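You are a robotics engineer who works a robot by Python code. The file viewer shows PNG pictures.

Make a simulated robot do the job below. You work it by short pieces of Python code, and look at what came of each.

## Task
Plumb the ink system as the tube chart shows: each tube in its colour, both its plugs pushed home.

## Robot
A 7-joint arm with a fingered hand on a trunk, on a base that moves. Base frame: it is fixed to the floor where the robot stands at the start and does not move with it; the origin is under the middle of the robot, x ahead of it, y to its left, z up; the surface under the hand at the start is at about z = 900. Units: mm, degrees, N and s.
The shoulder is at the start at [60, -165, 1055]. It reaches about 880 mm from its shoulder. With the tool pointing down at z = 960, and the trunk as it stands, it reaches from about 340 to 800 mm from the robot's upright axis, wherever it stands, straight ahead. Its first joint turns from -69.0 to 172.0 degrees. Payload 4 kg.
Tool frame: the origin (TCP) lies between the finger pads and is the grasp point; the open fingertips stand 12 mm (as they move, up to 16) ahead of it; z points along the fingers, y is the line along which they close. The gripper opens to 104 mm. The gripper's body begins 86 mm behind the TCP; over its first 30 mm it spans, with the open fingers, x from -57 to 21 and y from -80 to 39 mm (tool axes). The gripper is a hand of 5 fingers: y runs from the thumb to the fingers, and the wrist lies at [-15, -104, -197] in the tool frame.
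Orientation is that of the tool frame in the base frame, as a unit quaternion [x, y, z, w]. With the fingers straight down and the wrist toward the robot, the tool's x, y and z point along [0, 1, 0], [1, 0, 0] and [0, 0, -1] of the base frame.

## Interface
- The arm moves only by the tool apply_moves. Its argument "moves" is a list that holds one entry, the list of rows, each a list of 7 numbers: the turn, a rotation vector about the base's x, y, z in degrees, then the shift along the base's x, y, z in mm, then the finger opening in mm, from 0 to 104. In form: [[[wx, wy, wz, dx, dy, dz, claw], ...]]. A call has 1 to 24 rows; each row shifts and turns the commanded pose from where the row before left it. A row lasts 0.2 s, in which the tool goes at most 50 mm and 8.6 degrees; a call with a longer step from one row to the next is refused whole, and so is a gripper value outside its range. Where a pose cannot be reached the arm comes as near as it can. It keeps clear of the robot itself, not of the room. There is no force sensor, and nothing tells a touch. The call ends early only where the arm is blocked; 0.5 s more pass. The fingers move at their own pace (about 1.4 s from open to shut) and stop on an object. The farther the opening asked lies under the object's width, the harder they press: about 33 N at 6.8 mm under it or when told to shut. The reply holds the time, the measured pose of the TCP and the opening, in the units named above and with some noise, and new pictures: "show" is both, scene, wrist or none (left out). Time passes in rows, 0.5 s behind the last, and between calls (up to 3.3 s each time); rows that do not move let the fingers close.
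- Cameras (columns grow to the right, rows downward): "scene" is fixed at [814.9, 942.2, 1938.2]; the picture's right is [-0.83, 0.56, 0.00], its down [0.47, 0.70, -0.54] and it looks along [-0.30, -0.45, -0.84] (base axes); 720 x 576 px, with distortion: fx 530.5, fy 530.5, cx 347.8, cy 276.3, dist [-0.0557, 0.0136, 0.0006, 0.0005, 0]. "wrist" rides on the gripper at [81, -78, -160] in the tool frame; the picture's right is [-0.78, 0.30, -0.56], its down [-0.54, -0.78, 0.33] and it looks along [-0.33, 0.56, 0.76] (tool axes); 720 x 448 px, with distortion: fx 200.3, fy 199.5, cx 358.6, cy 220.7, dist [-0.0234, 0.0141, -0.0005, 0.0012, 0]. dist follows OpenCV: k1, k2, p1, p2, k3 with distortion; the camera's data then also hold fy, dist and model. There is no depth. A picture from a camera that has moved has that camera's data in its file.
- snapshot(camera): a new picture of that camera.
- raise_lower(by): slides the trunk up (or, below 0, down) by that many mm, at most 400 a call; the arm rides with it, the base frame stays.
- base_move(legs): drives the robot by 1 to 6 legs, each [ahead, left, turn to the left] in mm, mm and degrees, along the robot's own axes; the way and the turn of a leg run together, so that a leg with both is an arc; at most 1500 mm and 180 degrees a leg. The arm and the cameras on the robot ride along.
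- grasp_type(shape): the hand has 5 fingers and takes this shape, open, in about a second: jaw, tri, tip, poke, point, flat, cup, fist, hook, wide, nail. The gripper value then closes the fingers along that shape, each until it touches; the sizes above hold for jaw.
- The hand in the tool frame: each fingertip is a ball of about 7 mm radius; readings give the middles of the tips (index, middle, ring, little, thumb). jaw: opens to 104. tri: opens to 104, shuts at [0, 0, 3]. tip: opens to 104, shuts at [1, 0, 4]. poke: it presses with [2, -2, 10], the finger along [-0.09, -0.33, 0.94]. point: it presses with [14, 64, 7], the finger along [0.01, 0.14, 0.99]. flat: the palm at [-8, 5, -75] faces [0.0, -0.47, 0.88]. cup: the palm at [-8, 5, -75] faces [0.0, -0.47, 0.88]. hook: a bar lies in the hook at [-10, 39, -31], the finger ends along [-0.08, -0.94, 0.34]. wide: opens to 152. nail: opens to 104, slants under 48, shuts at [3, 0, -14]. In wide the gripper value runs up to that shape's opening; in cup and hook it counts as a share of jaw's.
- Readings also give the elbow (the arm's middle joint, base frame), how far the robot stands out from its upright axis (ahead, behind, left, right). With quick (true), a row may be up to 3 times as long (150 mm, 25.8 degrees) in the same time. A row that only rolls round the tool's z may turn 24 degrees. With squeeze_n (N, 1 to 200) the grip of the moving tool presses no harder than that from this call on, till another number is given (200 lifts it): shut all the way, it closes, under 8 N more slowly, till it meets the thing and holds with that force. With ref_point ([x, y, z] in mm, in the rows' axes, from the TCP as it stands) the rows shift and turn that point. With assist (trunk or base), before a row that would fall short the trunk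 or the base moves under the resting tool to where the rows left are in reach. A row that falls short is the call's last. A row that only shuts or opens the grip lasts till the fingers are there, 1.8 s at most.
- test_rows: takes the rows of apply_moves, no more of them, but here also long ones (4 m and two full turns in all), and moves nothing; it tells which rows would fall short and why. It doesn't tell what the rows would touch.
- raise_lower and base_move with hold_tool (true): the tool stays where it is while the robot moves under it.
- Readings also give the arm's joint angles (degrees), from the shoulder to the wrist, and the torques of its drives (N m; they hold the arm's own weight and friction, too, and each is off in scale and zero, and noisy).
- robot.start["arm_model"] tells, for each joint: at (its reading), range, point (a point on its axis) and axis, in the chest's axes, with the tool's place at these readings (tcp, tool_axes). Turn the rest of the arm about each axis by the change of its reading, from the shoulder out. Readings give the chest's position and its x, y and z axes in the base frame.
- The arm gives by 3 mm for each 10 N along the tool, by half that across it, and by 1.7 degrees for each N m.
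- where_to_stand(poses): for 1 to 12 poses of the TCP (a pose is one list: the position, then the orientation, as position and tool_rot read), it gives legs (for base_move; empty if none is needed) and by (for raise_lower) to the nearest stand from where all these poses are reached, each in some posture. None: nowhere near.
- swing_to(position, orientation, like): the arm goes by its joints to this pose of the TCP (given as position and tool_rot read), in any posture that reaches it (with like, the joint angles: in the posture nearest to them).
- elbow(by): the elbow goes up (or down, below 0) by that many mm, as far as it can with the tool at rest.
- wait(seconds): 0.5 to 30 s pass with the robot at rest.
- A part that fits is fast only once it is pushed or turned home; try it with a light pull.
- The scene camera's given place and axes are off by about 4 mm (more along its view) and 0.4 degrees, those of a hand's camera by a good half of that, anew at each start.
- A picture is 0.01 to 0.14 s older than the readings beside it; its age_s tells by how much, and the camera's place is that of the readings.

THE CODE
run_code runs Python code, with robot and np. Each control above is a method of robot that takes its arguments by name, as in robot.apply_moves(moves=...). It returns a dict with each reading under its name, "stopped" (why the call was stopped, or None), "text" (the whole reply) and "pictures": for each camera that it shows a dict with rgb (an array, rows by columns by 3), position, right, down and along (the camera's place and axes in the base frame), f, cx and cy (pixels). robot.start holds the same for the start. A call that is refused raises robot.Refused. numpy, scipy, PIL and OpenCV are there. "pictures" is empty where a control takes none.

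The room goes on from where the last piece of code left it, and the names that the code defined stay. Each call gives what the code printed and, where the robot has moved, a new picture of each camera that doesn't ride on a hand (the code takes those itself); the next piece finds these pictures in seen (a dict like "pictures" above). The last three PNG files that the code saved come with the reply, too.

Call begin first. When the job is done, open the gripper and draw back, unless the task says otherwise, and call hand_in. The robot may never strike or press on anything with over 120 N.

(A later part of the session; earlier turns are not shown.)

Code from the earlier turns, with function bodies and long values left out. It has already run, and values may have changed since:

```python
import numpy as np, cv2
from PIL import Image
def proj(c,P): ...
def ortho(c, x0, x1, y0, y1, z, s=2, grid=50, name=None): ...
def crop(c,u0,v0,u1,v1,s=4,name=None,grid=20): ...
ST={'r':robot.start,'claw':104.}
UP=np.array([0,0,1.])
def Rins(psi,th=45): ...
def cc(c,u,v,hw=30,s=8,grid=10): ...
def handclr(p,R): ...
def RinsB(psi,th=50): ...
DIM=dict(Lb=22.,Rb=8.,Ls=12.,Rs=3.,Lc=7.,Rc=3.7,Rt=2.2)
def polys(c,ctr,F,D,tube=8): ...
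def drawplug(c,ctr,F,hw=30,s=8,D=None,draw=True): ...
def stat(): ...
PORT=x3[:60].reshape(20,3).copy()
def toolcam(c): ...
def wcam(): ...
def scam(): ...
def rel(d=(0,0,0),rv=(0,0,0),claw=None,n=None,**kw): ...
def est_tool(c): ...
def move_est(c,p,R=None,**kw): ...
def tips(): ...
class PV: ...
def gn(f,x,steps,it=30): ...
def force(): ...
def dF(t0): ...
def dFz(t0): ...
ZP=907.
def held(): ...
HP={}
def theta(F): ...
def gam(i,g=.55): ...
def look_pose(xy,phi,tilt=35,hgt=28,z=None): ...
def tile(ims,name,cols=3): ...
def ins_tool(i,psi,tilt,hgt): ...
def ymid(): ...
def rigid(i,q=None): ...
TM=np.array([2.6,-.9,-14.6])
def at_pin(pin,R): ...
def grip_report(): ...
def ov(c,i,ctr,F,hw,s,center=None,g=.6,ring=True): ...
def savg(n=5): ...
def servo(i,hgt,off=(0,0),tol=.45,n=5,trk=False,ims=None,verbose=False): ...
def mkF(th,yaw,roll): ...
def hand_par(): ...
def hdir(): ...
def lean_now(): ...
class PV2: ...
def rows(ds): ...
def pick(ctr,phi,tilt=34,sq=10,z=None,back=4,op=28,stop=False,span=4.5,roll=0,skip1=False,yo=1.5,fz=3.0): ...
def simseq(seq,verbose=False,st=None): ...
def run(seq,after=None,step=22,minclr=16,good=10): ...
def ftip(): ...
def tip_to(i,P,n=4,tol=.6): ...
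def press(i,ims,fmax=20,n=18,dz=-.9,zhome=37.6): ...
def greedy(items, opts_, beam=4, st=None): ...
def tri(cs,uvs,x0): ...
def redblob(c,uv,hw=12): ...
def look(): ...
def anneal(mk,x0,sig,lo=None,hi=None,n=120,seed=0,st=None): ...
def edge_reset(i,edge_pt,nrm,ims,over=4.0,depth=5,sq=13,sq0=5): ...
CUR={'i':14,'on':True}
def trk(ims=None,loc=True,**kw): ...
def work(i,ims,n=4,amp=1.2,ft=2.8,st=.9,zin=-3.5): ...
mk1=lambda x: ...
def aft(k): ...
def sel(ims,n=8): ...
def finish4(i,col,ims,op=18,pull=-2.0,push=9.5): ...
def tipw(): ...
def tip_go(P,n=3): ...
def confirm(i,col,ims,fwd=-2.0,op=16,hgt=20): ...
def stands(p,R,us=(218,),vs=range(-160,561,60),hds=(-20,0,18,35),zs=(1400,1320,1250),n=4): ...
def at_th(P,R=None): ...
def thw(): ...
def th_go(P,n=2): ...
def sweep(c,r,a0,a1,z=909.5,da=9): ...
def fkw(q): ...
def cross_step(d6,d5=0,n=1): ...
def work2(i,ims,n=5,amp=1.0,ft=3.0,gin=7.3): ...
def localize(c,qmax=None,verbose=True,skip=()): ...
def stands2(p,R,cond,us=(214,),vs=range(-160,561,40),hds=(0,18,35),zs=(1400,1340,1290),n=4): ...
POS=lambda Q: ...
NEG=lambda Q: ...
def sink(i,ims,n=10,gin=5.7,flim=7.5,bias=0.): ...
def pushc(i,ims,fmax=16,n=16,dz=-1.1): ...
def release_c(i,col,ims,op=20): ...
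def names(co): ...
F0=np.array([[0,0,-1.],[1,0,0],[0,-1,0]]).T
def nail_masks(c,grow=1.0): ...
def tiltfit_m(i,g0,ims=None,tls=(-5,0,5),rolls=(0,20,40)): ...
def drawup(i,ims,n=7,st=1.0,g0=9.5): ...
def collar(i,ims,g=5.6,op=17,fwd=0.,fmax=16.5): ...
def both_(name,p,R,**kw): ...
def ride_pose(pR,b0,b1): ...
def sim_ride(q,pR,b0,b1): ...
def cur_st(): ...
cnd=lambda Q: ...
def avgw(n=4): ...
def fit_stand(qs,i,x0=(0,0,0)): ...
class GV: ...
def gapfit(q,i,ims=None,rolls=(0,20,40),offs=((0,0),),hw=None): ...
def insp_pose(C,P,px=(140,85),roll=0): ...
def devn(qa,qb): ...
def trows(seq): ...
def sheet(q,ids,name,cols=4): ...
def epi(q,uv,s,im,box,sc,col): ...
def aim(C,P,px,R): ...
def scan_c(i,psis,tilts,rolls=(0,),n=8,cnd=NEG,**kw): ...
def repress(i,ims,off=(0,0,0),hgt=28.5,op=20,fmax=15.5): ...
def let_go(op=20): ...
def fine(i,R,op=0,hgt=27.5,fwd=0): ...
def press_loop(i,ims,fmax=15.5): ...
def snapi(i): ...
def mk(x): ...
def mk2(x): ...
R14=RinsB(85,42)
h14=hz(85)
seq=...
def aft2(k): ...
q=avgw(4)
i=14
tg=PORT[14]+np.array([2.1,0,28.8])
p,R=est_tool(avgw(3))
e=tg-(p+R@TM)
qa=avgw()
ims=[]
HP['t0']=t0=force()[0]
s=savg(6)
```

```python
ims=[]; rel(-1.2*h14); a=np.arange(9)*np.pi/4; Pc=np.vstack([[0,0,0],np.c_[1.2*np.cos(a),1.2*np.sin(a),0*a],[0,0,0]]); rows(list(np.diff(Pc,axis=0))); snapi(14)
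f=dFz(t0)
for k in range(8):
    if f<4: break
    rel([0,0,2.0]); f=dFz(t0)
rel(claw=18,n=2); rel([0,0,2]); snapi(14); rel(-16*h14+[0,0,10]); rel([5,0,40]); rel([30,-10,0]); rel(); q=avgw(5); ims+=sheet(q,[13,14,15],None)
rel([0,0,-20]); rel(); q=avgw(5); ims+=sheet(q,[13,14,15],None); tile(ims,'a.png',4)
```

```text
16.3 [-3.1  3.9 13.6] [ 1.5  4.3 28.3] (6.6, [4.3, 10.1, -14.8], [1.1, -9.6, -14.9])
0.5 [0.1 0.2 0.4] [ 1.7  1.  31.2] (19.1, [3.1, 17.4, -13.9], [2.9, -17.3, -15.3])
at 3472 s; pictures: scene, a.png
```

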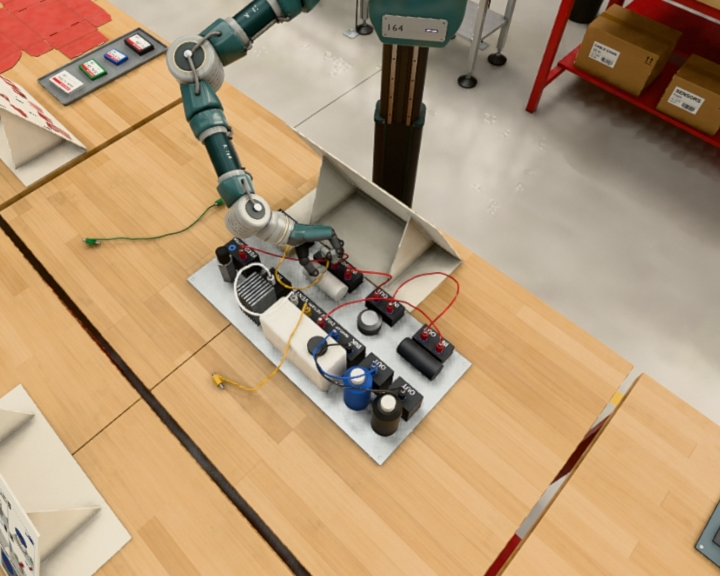

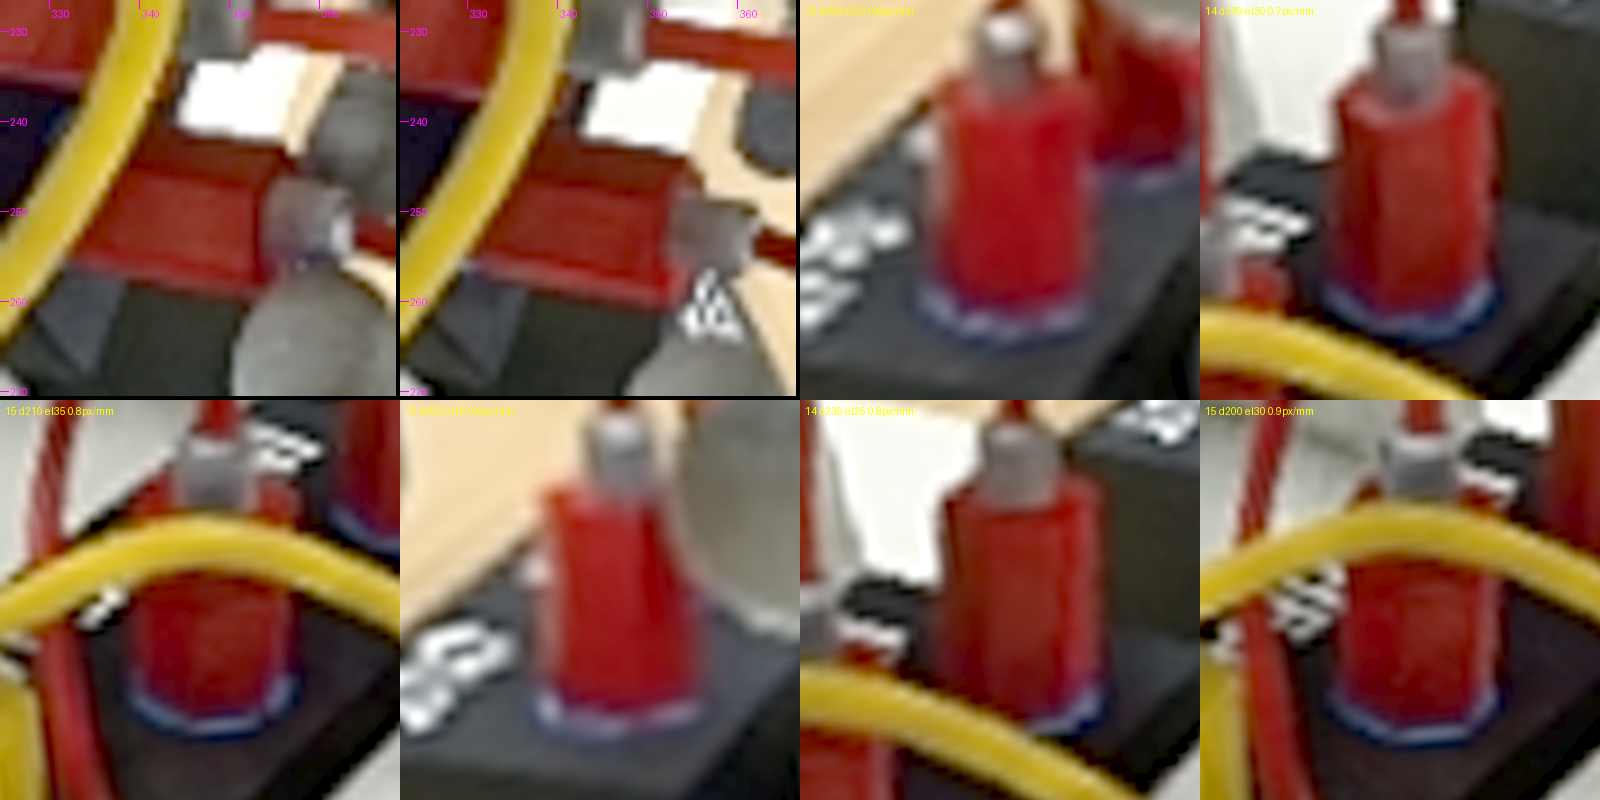

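```python
CUR.update(i=-1,col='green',tube=False); rel(claw=40,n=1)
lp=look_pose((572.4,-114.5),-172,34)
seq=[at_pin([590,200,1140],R14),at_pin([620,20,1150],RinsB(60,15)),('b',110,-90,35,1400),(lp[0]+[20,0,100],lp[1]),lp]
if simseq(seq,True)[0]>12: run(seq,step=22,good=18,minclr=30)
R9=RinsB(66,58)
def mk(x): return [at_pin([560,-110,950],Rins(-172,34)),at_pin([490,-70,985],Rins(-185,25)),at_pin([560,-70,1030],RinsB(20,5)),at_pin([640,-20,1045],RinsB(50,40)),at_pin([660,45,1025],R9),ins_tool(9,66,58,14)]
print(simseq(mk(0),True)[0])
```

```text
[ 590.  200. 1140.] q[ 79.  62. -95.  89. -39.  66.  33.] clr 74 fing 55 marg 49 j6 57 err 0.0 score 23.5
   [ 620.   20. 1150.] q[  88.   81. -100.   93.  -50.   77.   63.] clr 93 fing 137 marg 38 j6 67 err 0.0 score 23.5
   ('b', 110, -90, 35, 1400) q[  89.   65. -100.   97.  -53.   65.   80.] clr 124 fing 0 marg 38 j6 65 err 0.0 score 23.5
   [ 599. -127. 1035.] q[  75.   72. -111.   81.  -35.   67.  110.] clr 124 fing 128 marg 36 j6 65 err 0.0 score 23.5
   [ 579. -127.  935.] q[  62.   63. -112.   71.  -28.   61.   98.] clr 79 fing 28 marg 35 j6 61 err 0.0 score 23.4
t 3488.1 tcp [ 572.74 -126.31  921.4 ] q [  60.   64. -108.   73.  -31.   60.  100.] elb [ 541. -355. 1312.] open 40.5 clr [79. 28.] chest [ 117.  -93. 1402.]
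   [ 560. -110.  950.] q[  62.   66. -109.   80.  -33.   57.  104.] clr 94 fing 43 marg 38 j6 57 err 0.0 score 23.5
   [490. -70. 985.] q[  68.   77. -116.  111.  -51.   25.  128.] clr 109 fing 54 marg 31 j6 25 err 0.2 score 23.2
   [ 560.  -70. 1030.] q[  79.   81. -114.  115.  -73.   31.  117.] clr 128 fing 78 marg 29 j6 26 err 0.0 score 23.4
   [ 640.  -20. 1045.] q[ 66.  76. -98. 102. -39.  30.  41.] clr 134 fing 82 marg 30 j6 27 err 0.0 score 23.4
   [ 660.   45. 1025.] q[ 53.  63. -85.  84. -20.  43.   3.] clr 105 fing 30 marg 46 j6 32 err 0.0 score 23.5
   [ 663.   65. 1004.] q[ 52.  59. -85.  79. -20.  43.   1.] clr 77 fing 11 marg 62 j6 43 err 0.0 score 23.7
23.64390415247491
at 3488 s; pictures: scene
```

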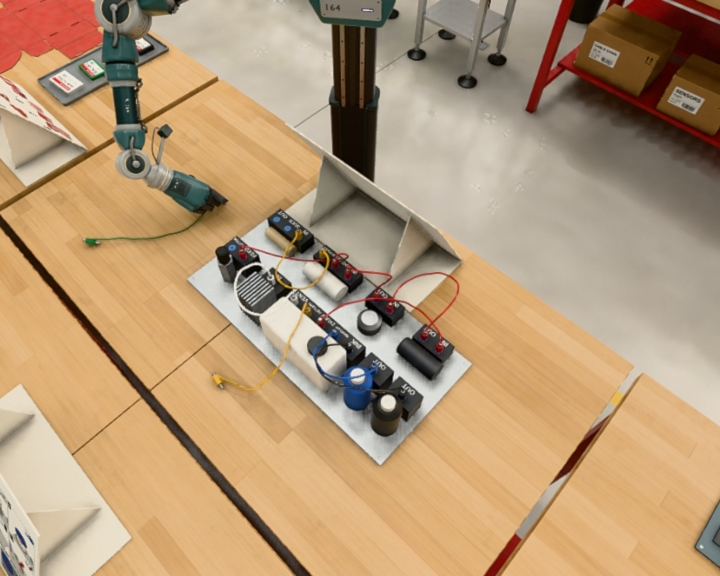

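```python
def mk(x): return [at_pin([555,-110,945],Rins(-172,34)),at_pin([455,-75,965],Rins(-190,30)),at_pin([560,-70,1020],RinsB(15,0)),at_pin([640,-15,1045],RinsB(48,38)),at_pin([661,50,1045],RinsB(64,52))]
sc=simseq(mk(0),True)[0]
ok=pick(np.array([572.4,-114.5,ZP]),-172,tilt=35,roll=0,yo=0,fz=4.5,back=3.0); print(ok)
ims=[]; sims=[]
def aft2(k):
    if k>0: ims.append(gam(cc(wcam(),340,255,50,4),.7)); sims.append(crop(scam(),70,130,300,330,2))
    return held()
if ok and sc>12 and ST['r']['opening']>8.3:
    rel(claw=0,squeeze_n=11,n=1); CUR.update(i=9); run(mk(0),aft2,step=22); tile(ims+sims,'a.png',4); ims=[]; x0=hand_par(); x0[2]+=8; x0[3]=0; q=trk(ims,x0=x0); tile(ims,'b.png'); print(tips())
```

```text
[ 555. -110.  945.] q[  61.   66. -109.   80.  -33.   56.  104.] clr 89 fing 38 marg 38 j6 56 err 0.0 score 23.5
   [455. -75. 965.] q[  61.   76. -115.  112.  -41.   20.  122.] clr 95 fing 43 marg 32 j6 20 err 0.0 score 23.3
   [ 560.  -70. 1020.] q[  80.   79. -116.  112.  -70.   30.  121.] clr 123 fing 67 marg 29 j6 21 err 0.0 score 23.3
   [ 640.  -15. 1045.] q[  67.   75. -100.  102.  -43.   29.   48.] clr 141 fing 80 marg 32 j6 27 err 0.0 score 23.4
   [ 661.   50. 1045.] q[ 59.  64. -89.  88. -28.  41.  18.] clr 115 fing 37 marg 46 j6 32 err 0.0 score 23.5
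fit1 [ 573.63 -114.26 -172.99    3.21] 9.0
fit2 [ 573.35 -114.17 -176.55    2.55] 6.9
touch [0.5 0.6 0.8 0.1 2.9 3.6 5.2] pin [ 575.04 -113.85  907.73]
fit3 [ 570.04 -113.72 -154.14   -1.49] 8.2 in tool [  5.72   0.58 -11.14]
(9.3, [3.4, 11.6, -13.7], [2.5, -13.9, -16.0])
(8.8, [4.0, 10.9, -13.0], [2.5, -13.9, -16.0])
  fit2 [(52, -5.0, 55), (49, -2.5, 61), (47, 0.0, 68), (43, 2.5, 78), (40, 5.0, 89), (36, 7.5, 102)]
  grip: along 5.0 shallow 3.4 theta 52.1 yaw -4.6 off flats 25
     tip [22.35 -3.25  5.03]
True
t 3507.6 tcp [ 666.99   59.99 1037.5 ] q [ 58.  65. -87.  89. -29.  41.  18.] elb [ 539. -361. 1316.] open 8.3 clr [117.  39.] chest [ 116.  -93. 1401.]
  fit2 [(69, -5.0, 101), (65, -2.5, 103), (58, 0.0, 106), (55, 2.5, 105), (50, 5.0, 111), (45, 7.5, 119)]
  grip: along 4.4 shallow 6.9 theta 64.2 yaw -2.3 off flats 12
     tip [23.92 -2.45  3.52]
(8.3, [2.9, 10.9, -13.4], [2.2, -14.1, -15.3])
at 3508 s; pictures: scene, pk.png, a.png, b.png
```

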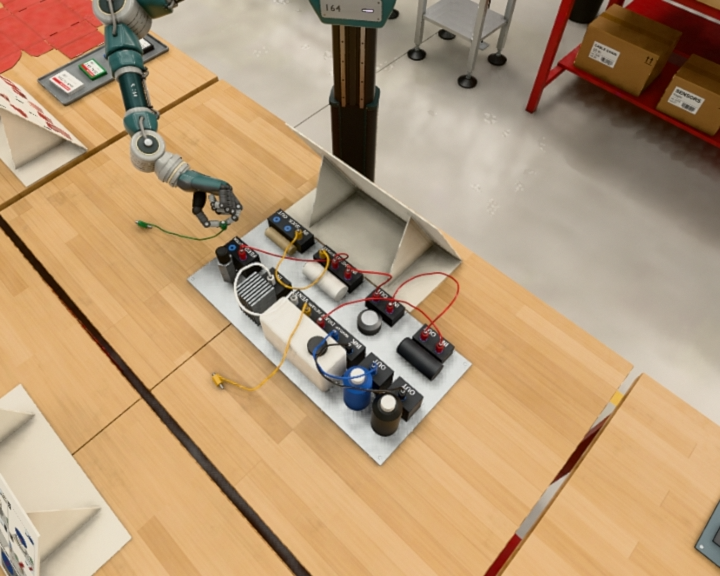

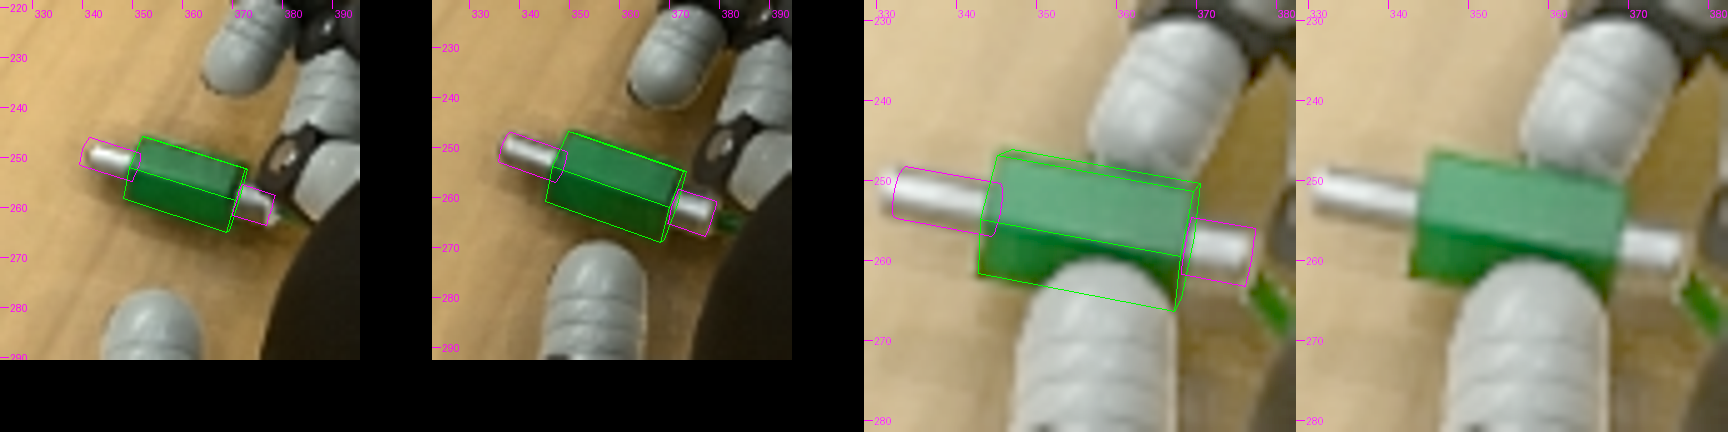

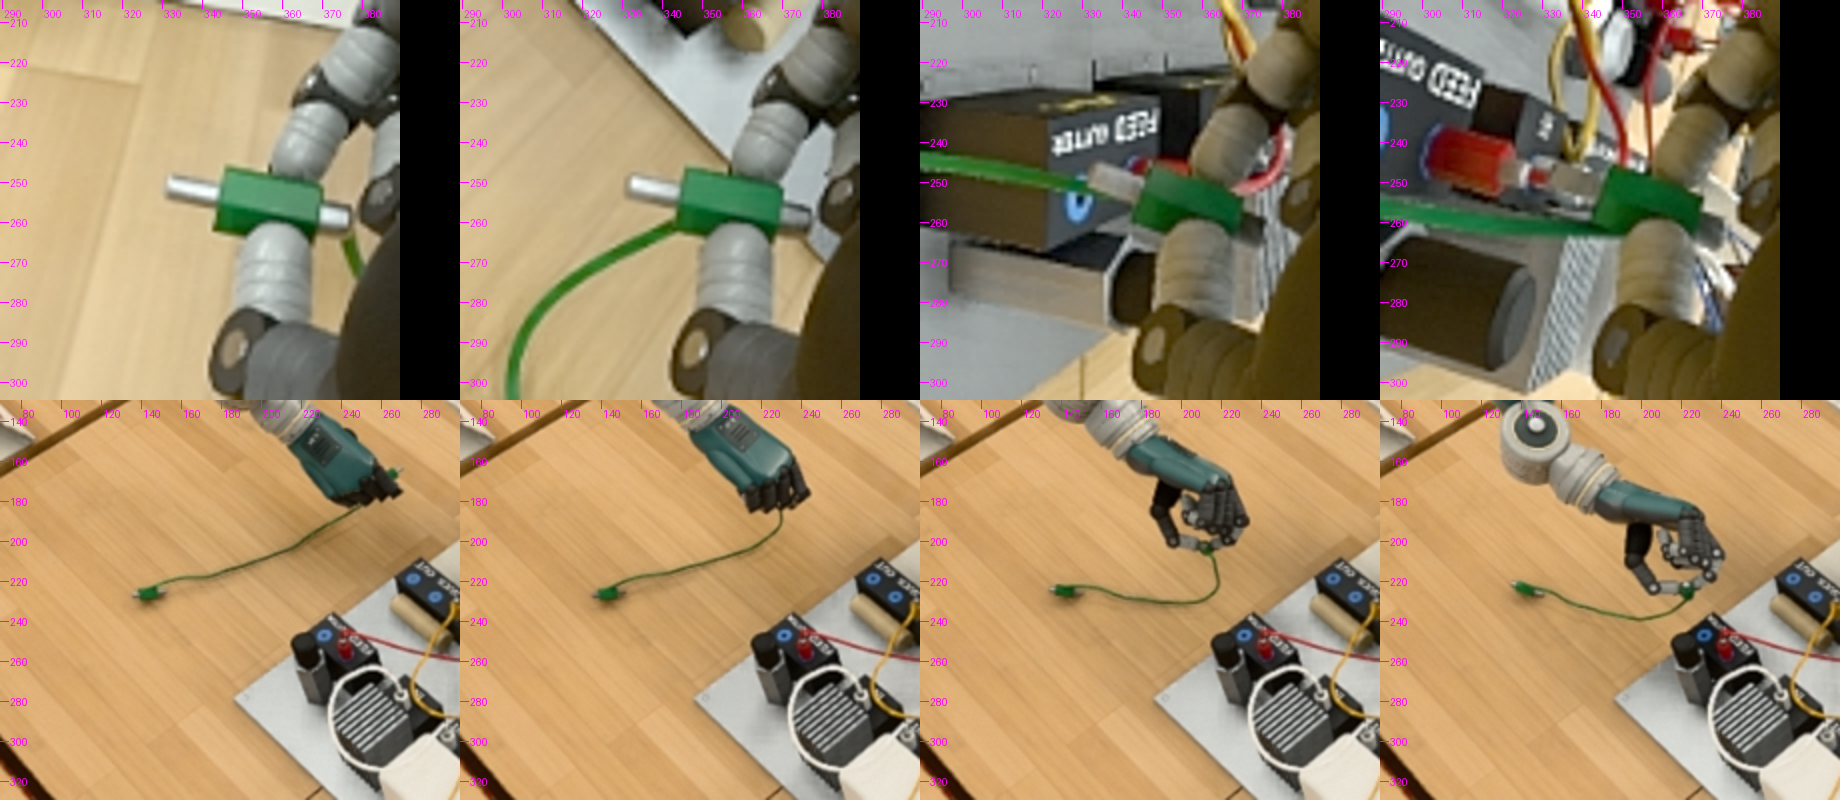

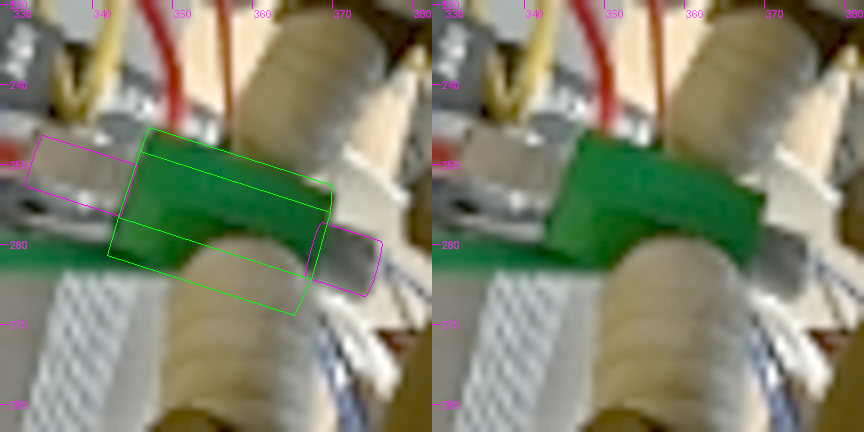

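```python
import inspect
from PIL import Image
Image.fromarray(q['rgb']).resize((1440,896),Image.LANCZOS).save('a.png')
```

```text
at 3508 s; pictures: a.png
```

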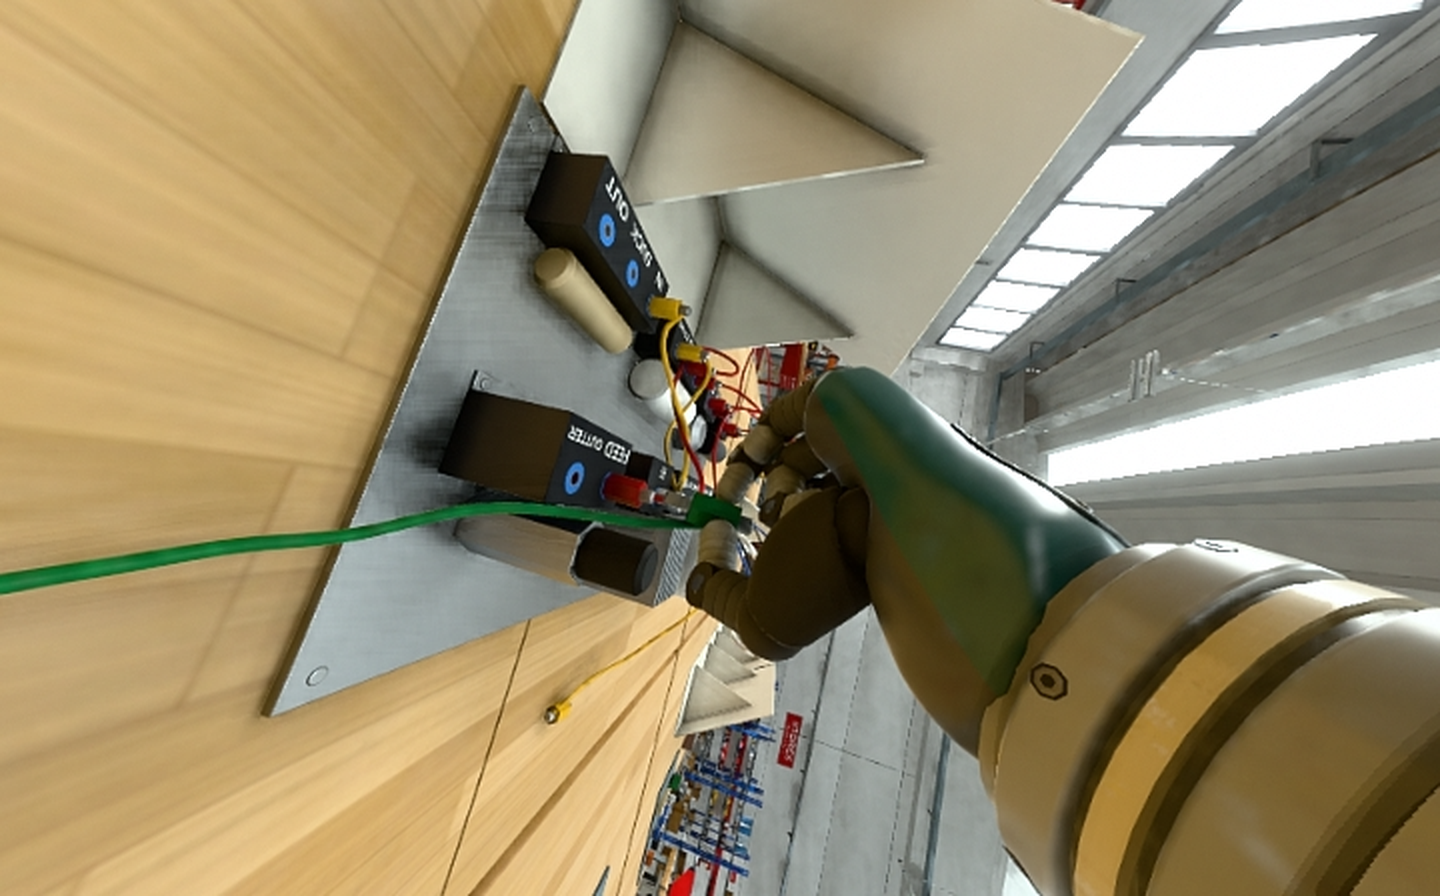

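```python
ims=[gam(cc(q,345,255,40,9),.6)]
s=scam(); 
ims.append(ortho(s,480,950,-330,200,905,s=1.4))
tile(ims,'a.png',2); stat(); print(HP['c'],HP['F'],HP['tip'])
```

```text
t 3507.6 tcp [ 666.99   59.99 1037.5 ] q [ 58.  65. -87.  89. -29.  41.  18.] elb [ 539. -361. 1316.] open 8.3 clr [117.  39.] chest [ 116.  -93. 1401.]
[ 4.13 -1.55 -6.05] [[ 0.9  -0.26 -0.35]
 [-0.04  0.74 -0.67]
 [ 0.44  0.62  0.66]] [23.92 -2.45  3.52]
at 3508 s; pictures: a.png
```

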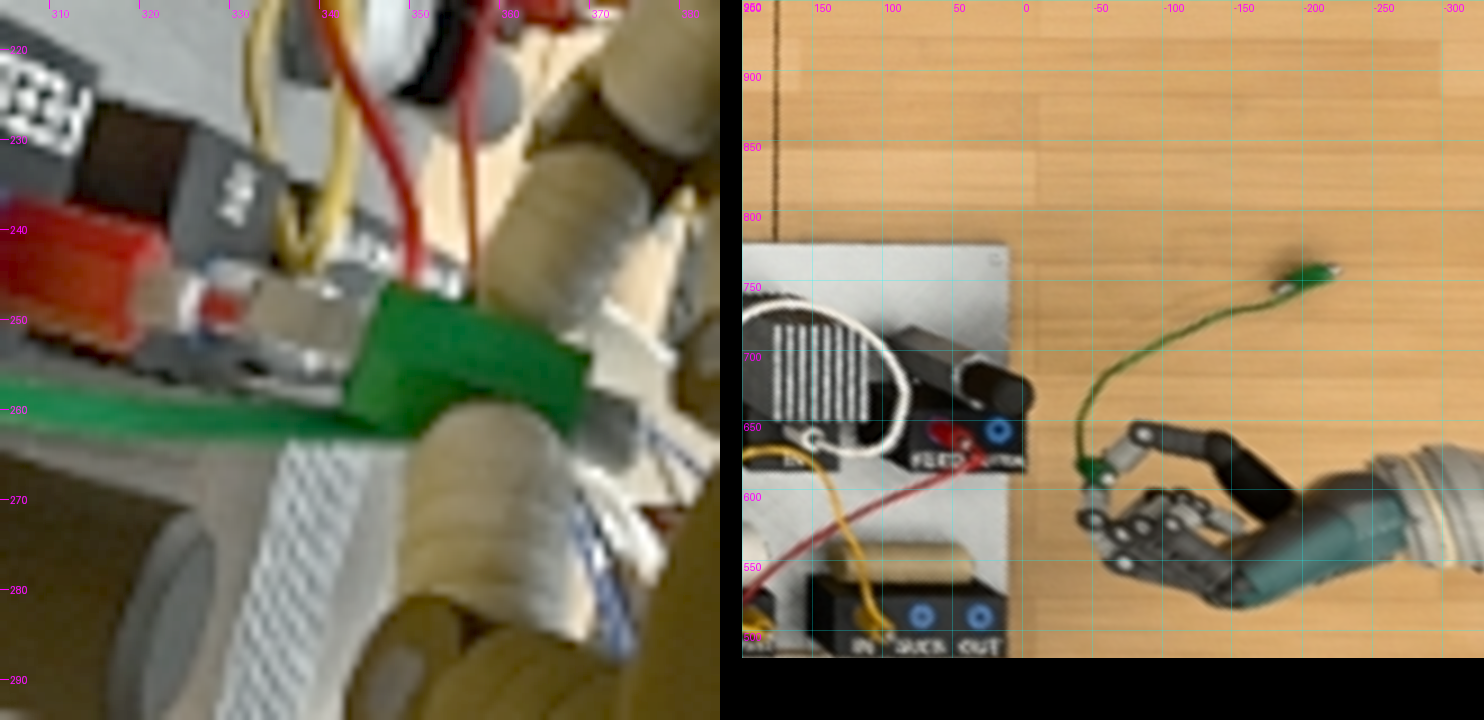

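```python
CUR['tube']=True
p,R=ins_tool(9,66,60,25); a,b=handclr(p,R); print('clr',a.min(),b.min())
p2,R2=ins_tool(9,66,60,-5); a,b=handclr(p2,R2); print('clr in',a.min(),b.min())
move_est(q,p,R); ims=[]; q=trk(ims); d=rigid(9,q); print(d,lean_now()); stat()
ims.append(ov(HP['ql'],9,HP['p']+HP['R']@HP['c'],HP['R']@HP['F'],45,5,center=PORT[9]+[0,0,25]))
tile(ims,'a.png',3)
```

```text
clr 19.237810705656184 160.89682981104997
clr in 12.756866580116252 152.95033136891328
  fit2 [(76, -5.0, 96), (72, -2.5, 91), (67, 0.0, 90), (63, 2.5, 92), (57, 5.0, 97), (53, 7.5, 103)]
  grip: along 4.5 shallow 6.3 theta 67.7 yaw 0.2 off flats -14
     tip [25.32 -1.47  1.71]
[-2.28 -0.49 25.84] 7.396838609391964
t 3508.4 tcp [ 667.03   70.01 1014.7 ] q [ 49.  62. -81.  84. -22.  42.   1.] elb [ 534. -349. 1285.] open 8.3 clr [94. 20.] chest [ 116.  -93. 1401.]
at 3508 s; pictures: scene, a.png
```

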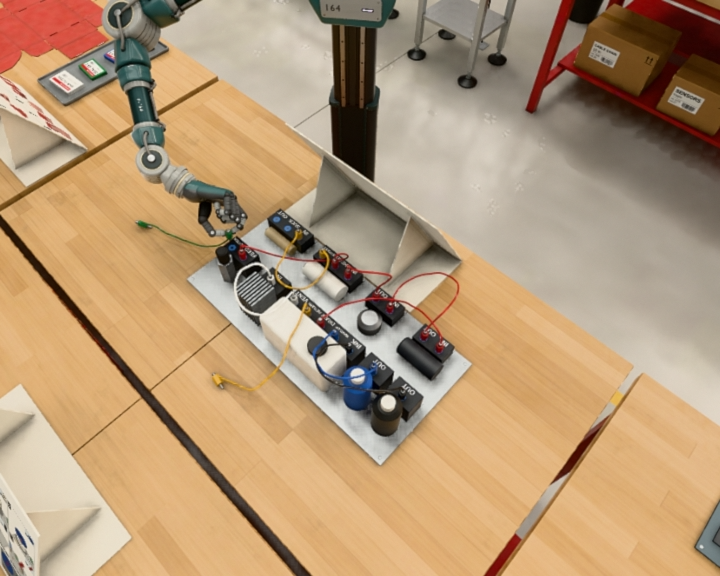

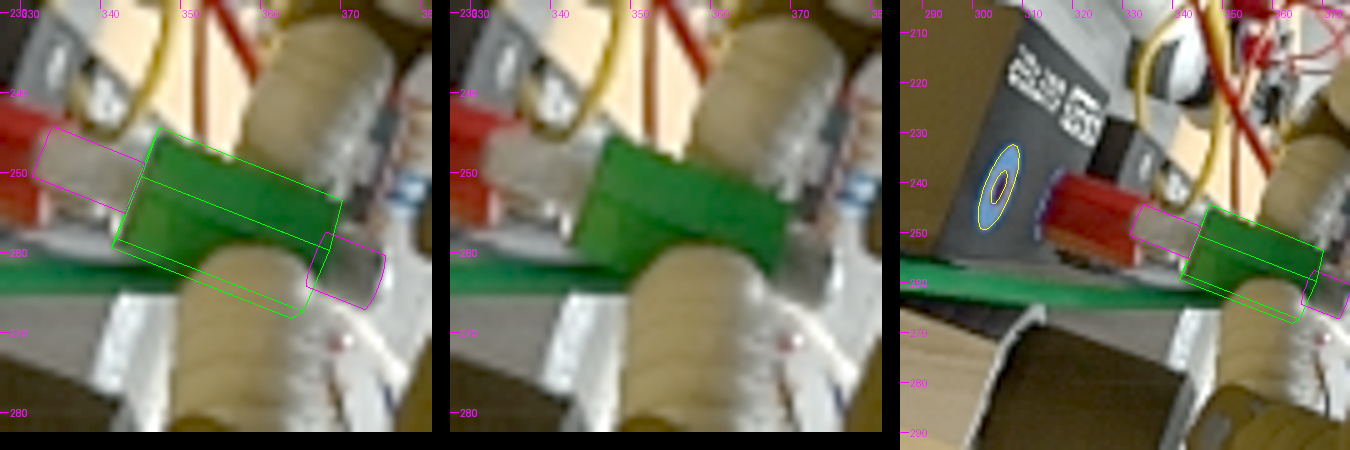

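```python
p,R=ins_tool(9,66,64,12); a,b=handclr(p,R); print('clr',a.min(),b.min())
p2,R2=ins_tool(9,66,64,-5); a,b=handclr(p2,R2); print('clr in',a.min(),b.min())
```

```text
clr 18.297416105970537 157.93731508077408
clr in 12.788815520587445 153.44546909301718
at 3508 s; pictures: none, as the robot has not moved
```

```python
move_est(q,p,R); ims=[]; q=trk(ims); d=rigid(9,q); print(d,lean_now()); h=hdir()
print(servo(9,5,.6*h[:2],verbose=True)); q=trk(ims); d=rigid(9,q); print(d,lean_now()); stat()
ims.append(ov(HP['ql'],9,HP['p']+HP['R']@HP['c'],HP['R']@HP['F'],30,8,center=PORT[9]+[0,0,15]))
s=savg(4); ims.append(ov(s,9,HP['p']+HP['R']@HP['c'],HP['R']@HP['F'],15,16,center=PORT[9]+[0,0,15],g=.8))
tile(ims,'a.png',3)
```

```text
fit2 [(82, -5.0, 123), (78, -2.5, 120), (73, 0.0, 122), (69, 2.5, 128), (64, 5.0, 136), (58, 7.5, 131)]
  grip: along 4.3 shallow 4.0 theta 75.1 yaw -0.8 off flats 16
     tip [27.58 -1.98 -3.59]
[-3.09 -5.92 11.97] 11.385610733272786
   servo [-2.95 -6.2  12.08]
   servo [-0.6   0.85  5.01]
   servo [0.5  1.09 4.14]
   servo [0.54 0.74 4.32]
True
  fit2 [(76, -5.0, 86), (73, -2.5, 85), (70, 0.0, 88), (66, 2.5, 95), (58, 5.0, 99), (55, 7.5, 101)]
  grip: along 4.9 shallow 4.1 theta 72.5 yaw -2.0 off flats 16
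     tip [27.59 -2.46 -2.26]
[1.47 1.66 3.71] 8.880210543950518
t 3510.7 tcp [670.08  76.51 993.2 ] q [ 44.  58. -78.  78. -18.  45.  -6.] elb [ 531. -341. 1263.] open 7.8 clr [78. 13.] chest [ 116.  -93. 1401.]
at 3511 s; pictures: scene, a.png
```

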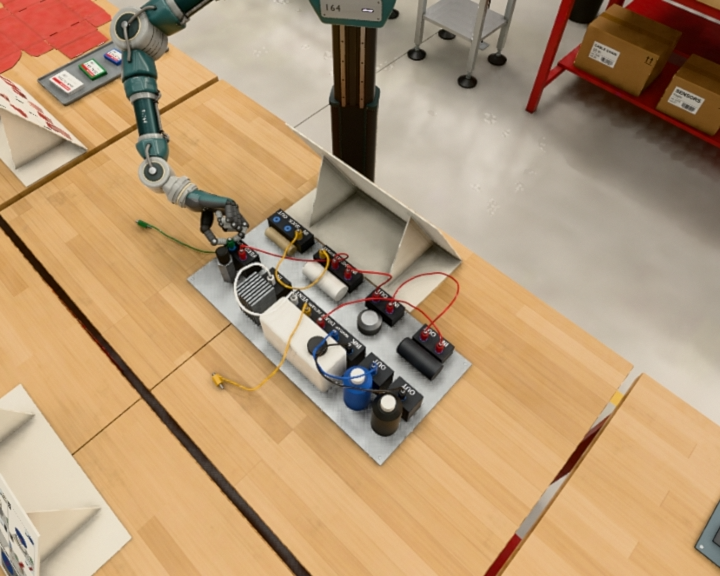

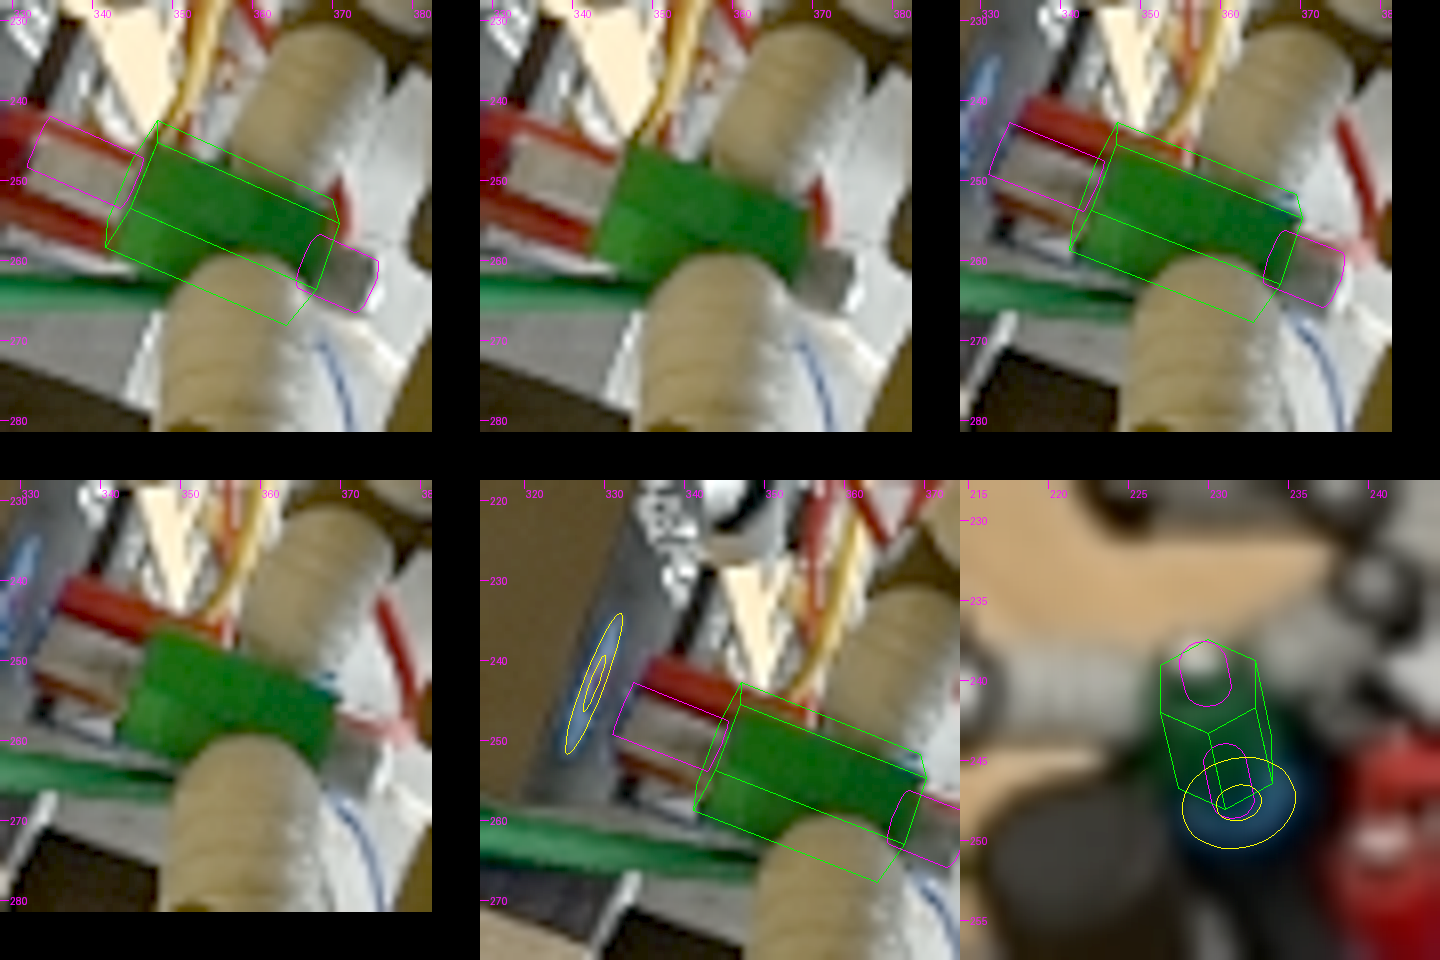

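```python
print(hand_par())
```

```text
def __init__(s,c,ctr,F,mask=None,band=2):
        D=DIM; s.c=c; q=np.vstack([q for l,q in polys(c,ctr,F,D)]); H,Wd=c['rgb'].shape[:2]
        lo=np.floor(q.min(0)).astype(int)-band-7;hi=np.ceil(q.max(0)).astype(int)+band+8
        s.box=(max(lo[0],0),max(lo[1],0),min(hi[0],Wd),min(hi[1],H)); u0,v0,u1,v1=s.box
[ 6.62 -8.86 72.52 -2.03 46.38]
at 3511 s; pictures: none, as the robot has not moved
```

```python
def gfit(q,x0=None,ims=None,col='green',yaws=(-3,0,3),rolls=(5,16,30,45)):
    tc=toolcam(q); m,mi=nail_masks(q); ym=ymid(); x0=hand_par() if x0 is None else np.array(x0,float)
    ps=lambda x:(np.array([x[0],ym,x[1]]),mkF(*x[2:5]))
    I=q['rgb'].astype(float); r,g,b=I[...,0],I[...,1],I[...,2]
    uv=proj(tc,ps(x0)[0]); u0,v0=int(uv[0])-24,int(uv[1])-20; box=(u0,v0,u0+48,v0+40)
    G=(g-np.maximum(r,b))[v0:v0+40,u0:u0+48]; ref=np.median(G[G>np.percentile(G,85)]); Gn=np.clip(G/ref,0,1)
    w=~m[v0:v0+40,u0:u0+48]
    def sil(x):
        S=8; im=np.zeros((40*S,48*S),np.uint8); P=np.vstack([p for l,p in polys(tc,*ps(x),DIM) if l<8])
        cv2.fillConvexPoly(im,np.round((cv2.convexHull(P.astype(np.float32))[:,0]-[u0,v0]+.5)*S*16-8).astype(np.int32),255,cv2.LINE_AA,4)
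        return cv2.GaussianBlur(cv2.resize(im.astype(np.float32)/255,(48,40),interpolation=cv2.INTER_AREA),(0,0),.7)
    return Gn,w,sil,box
qa=avgw(5); Gn,w,sil,box=gfit(qa)
a=Image.fromarray((np.dstack([Gn,Gn,Gn*w+(~w)*.6])*255).astype(np.uint8)).resize((48*14,40*14),Image.NEAREST)
tile([a,gam(crop(qa,*box,14,grid=5),.55)],'a.png',2)
```

```text
at 3511 s; pictures: a.png
```

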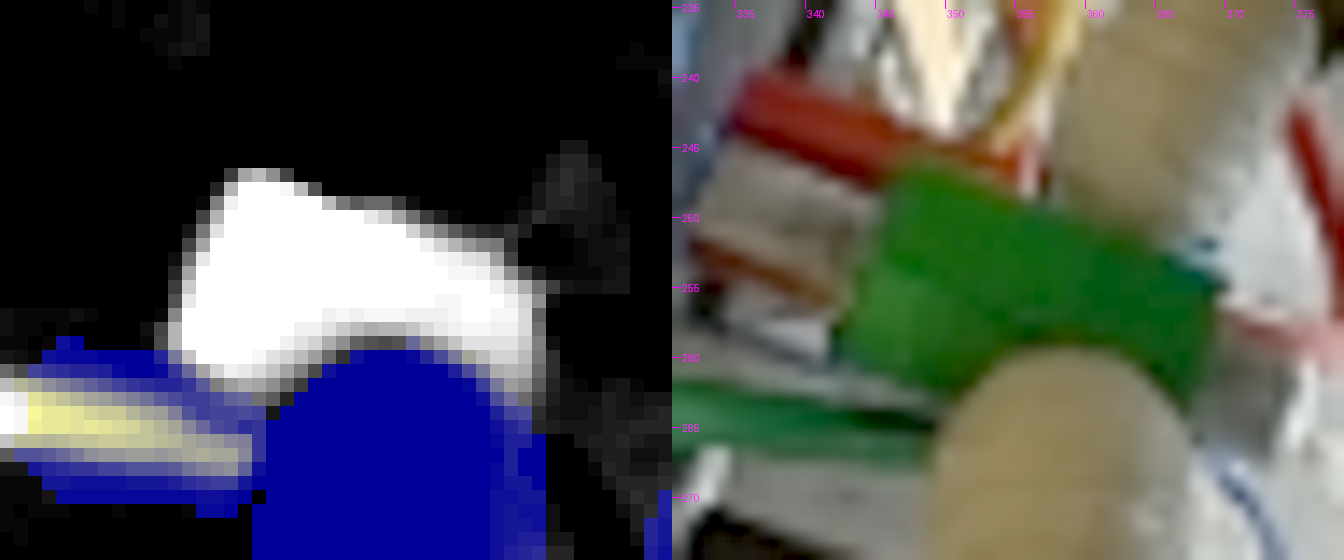

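```python
def fit_roll(q,roll,yaw=0.,x0=None,verbose=True):
    tc=toolcam(q); m,mi=nail_masks(q); ym=ymid(); x0=hand_par() if x0 is None else np.array(x0,float)
    ps=lambda x:(np.array([x[0],ym,x[1]]),mkF(x[2],yaw,roll))
    z=x0[:3].copy()
    for band in (3,2,2):
        pv=PV2(tc,*ps(z),mask=m,band=band); z,r=gn(lambda z:pv.res(*ps(z)),z,[.4,.4,2],it=10)
    c_,F_=ps(z); return c_,F_,(r**2).mean()
ims=[]; res=[]
for roll in (10,16,22):
    c_,F_,e=fit_roll(qa,roll,0.,[4.8,-6.5,68]); res.append((c_,F_)); print(roll,c_,theta(F_),e,'tip',c_+22*F_[:,0]); ims.append(gam(drawplug(toolcam(qa),c_,F_,27,11),.55))
tile(ims,'a.png',3)
```

```text
10 [ 5.03 -1.68 -6.56] 69.19498179025001 90.05856306008741 tip [25.6  -1.68  1.26]
16 [ 4.93 -1.68 -6.35] 69.3806184202999 91.07707819507337 tip [25.52 -1.68  1.4 ]
22 [ 5.   -1.68 -6.36] 70.70294918296432 95.09909345035442 tip [25.77 -1.68  0.91]
at 3511 s; pictures: a.png
```

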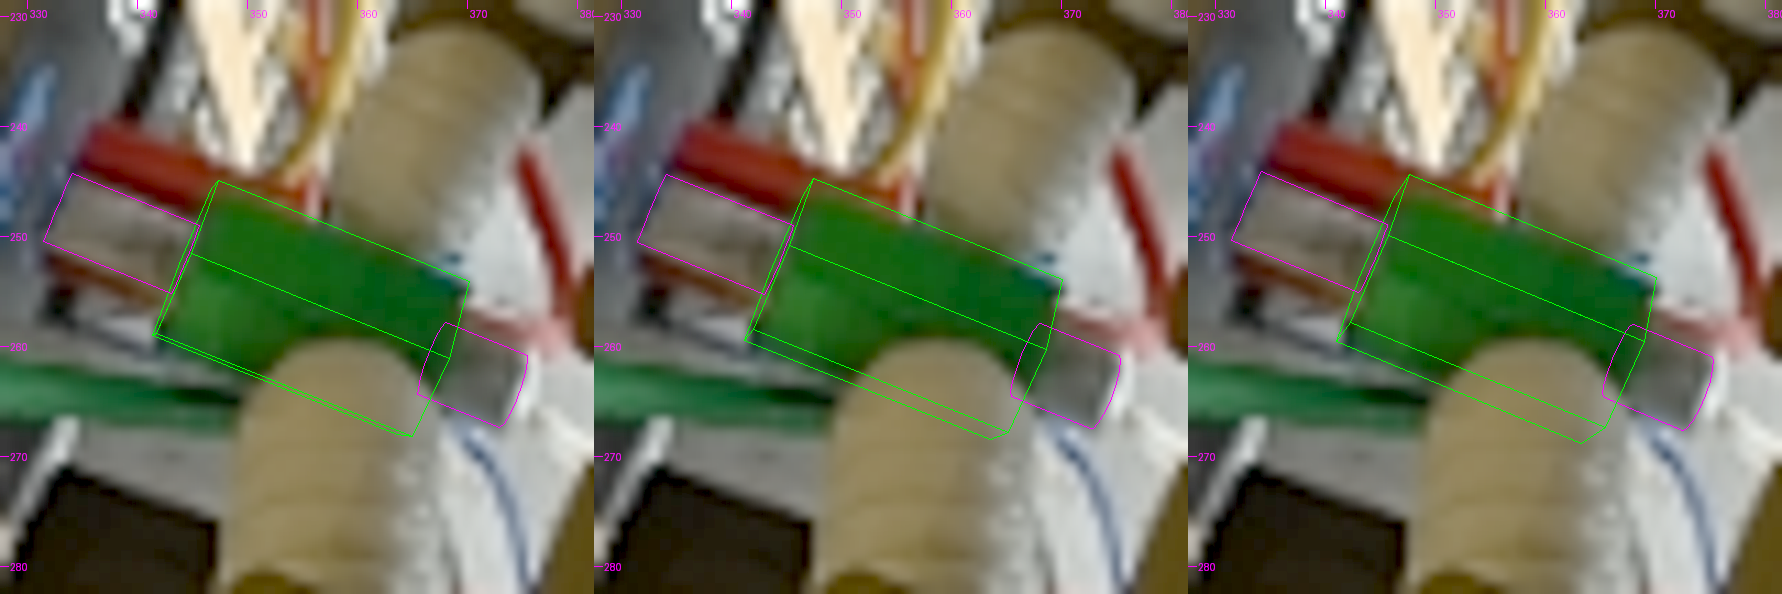

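```python
def setgrip(c_,F_): HP.update(c=c_,F=F_,tip=c_+22*F_[:,0]); grip_report(); print('    tip',HP['tip'])
c_,F_,e=fit_roll(qa,8,0.,[4.8,-6.5,68]); setgrip(c_,F_)
h=hdir(); print(servo(9,4,.6*h[:2],verbose=True)); qa=avgw(4); c_,F_,e=fit_roll(qa,8,0.); setgrip(c_,F_); print(rigid(9,qa),lean_now())
ims=[ov(HP['ql'],9,HP['p']+HP['R']@HP['c'],HP['R']@HP['F'],30,10,center=PORT[9]+[0,0,15])]
s=savg(6); ims.append(ov(s,9,HP['p']+HP['R']@HP['c'],HP['R']@HP['F'],15,20,center=PORT[9]+[0,0,15],g=.7)); ims.append(ov(s,9,None,None,15,20,center=PORT[9]+[0,0,15],g=.7,ring=False))
tile(ims,'a.png',3)
```

```text
grip: along 4.5 shallow 6.2 theta 68.7 yaw -0.0 off flats -22
    tip [25.66 -1.68  1.22]
   servo [2.36 5.56 3.9 ]
   servo [ 0.   -0.41  4.89]
   servo [0.12 1.68 3.6 ]
   servo [0.52 1.68 3.71]
   servo [ 0.73 -0.48  4.06]
False
  grip: along 4.4 shallow 6.7 theta 68.9 yaw -0.0 off flats -22
    tip [25.47 -1.68  1.54]
[ 0.89 -0.15  4.09] 5.199404849462641
at 3513 s; pictures: scene, a.png
```

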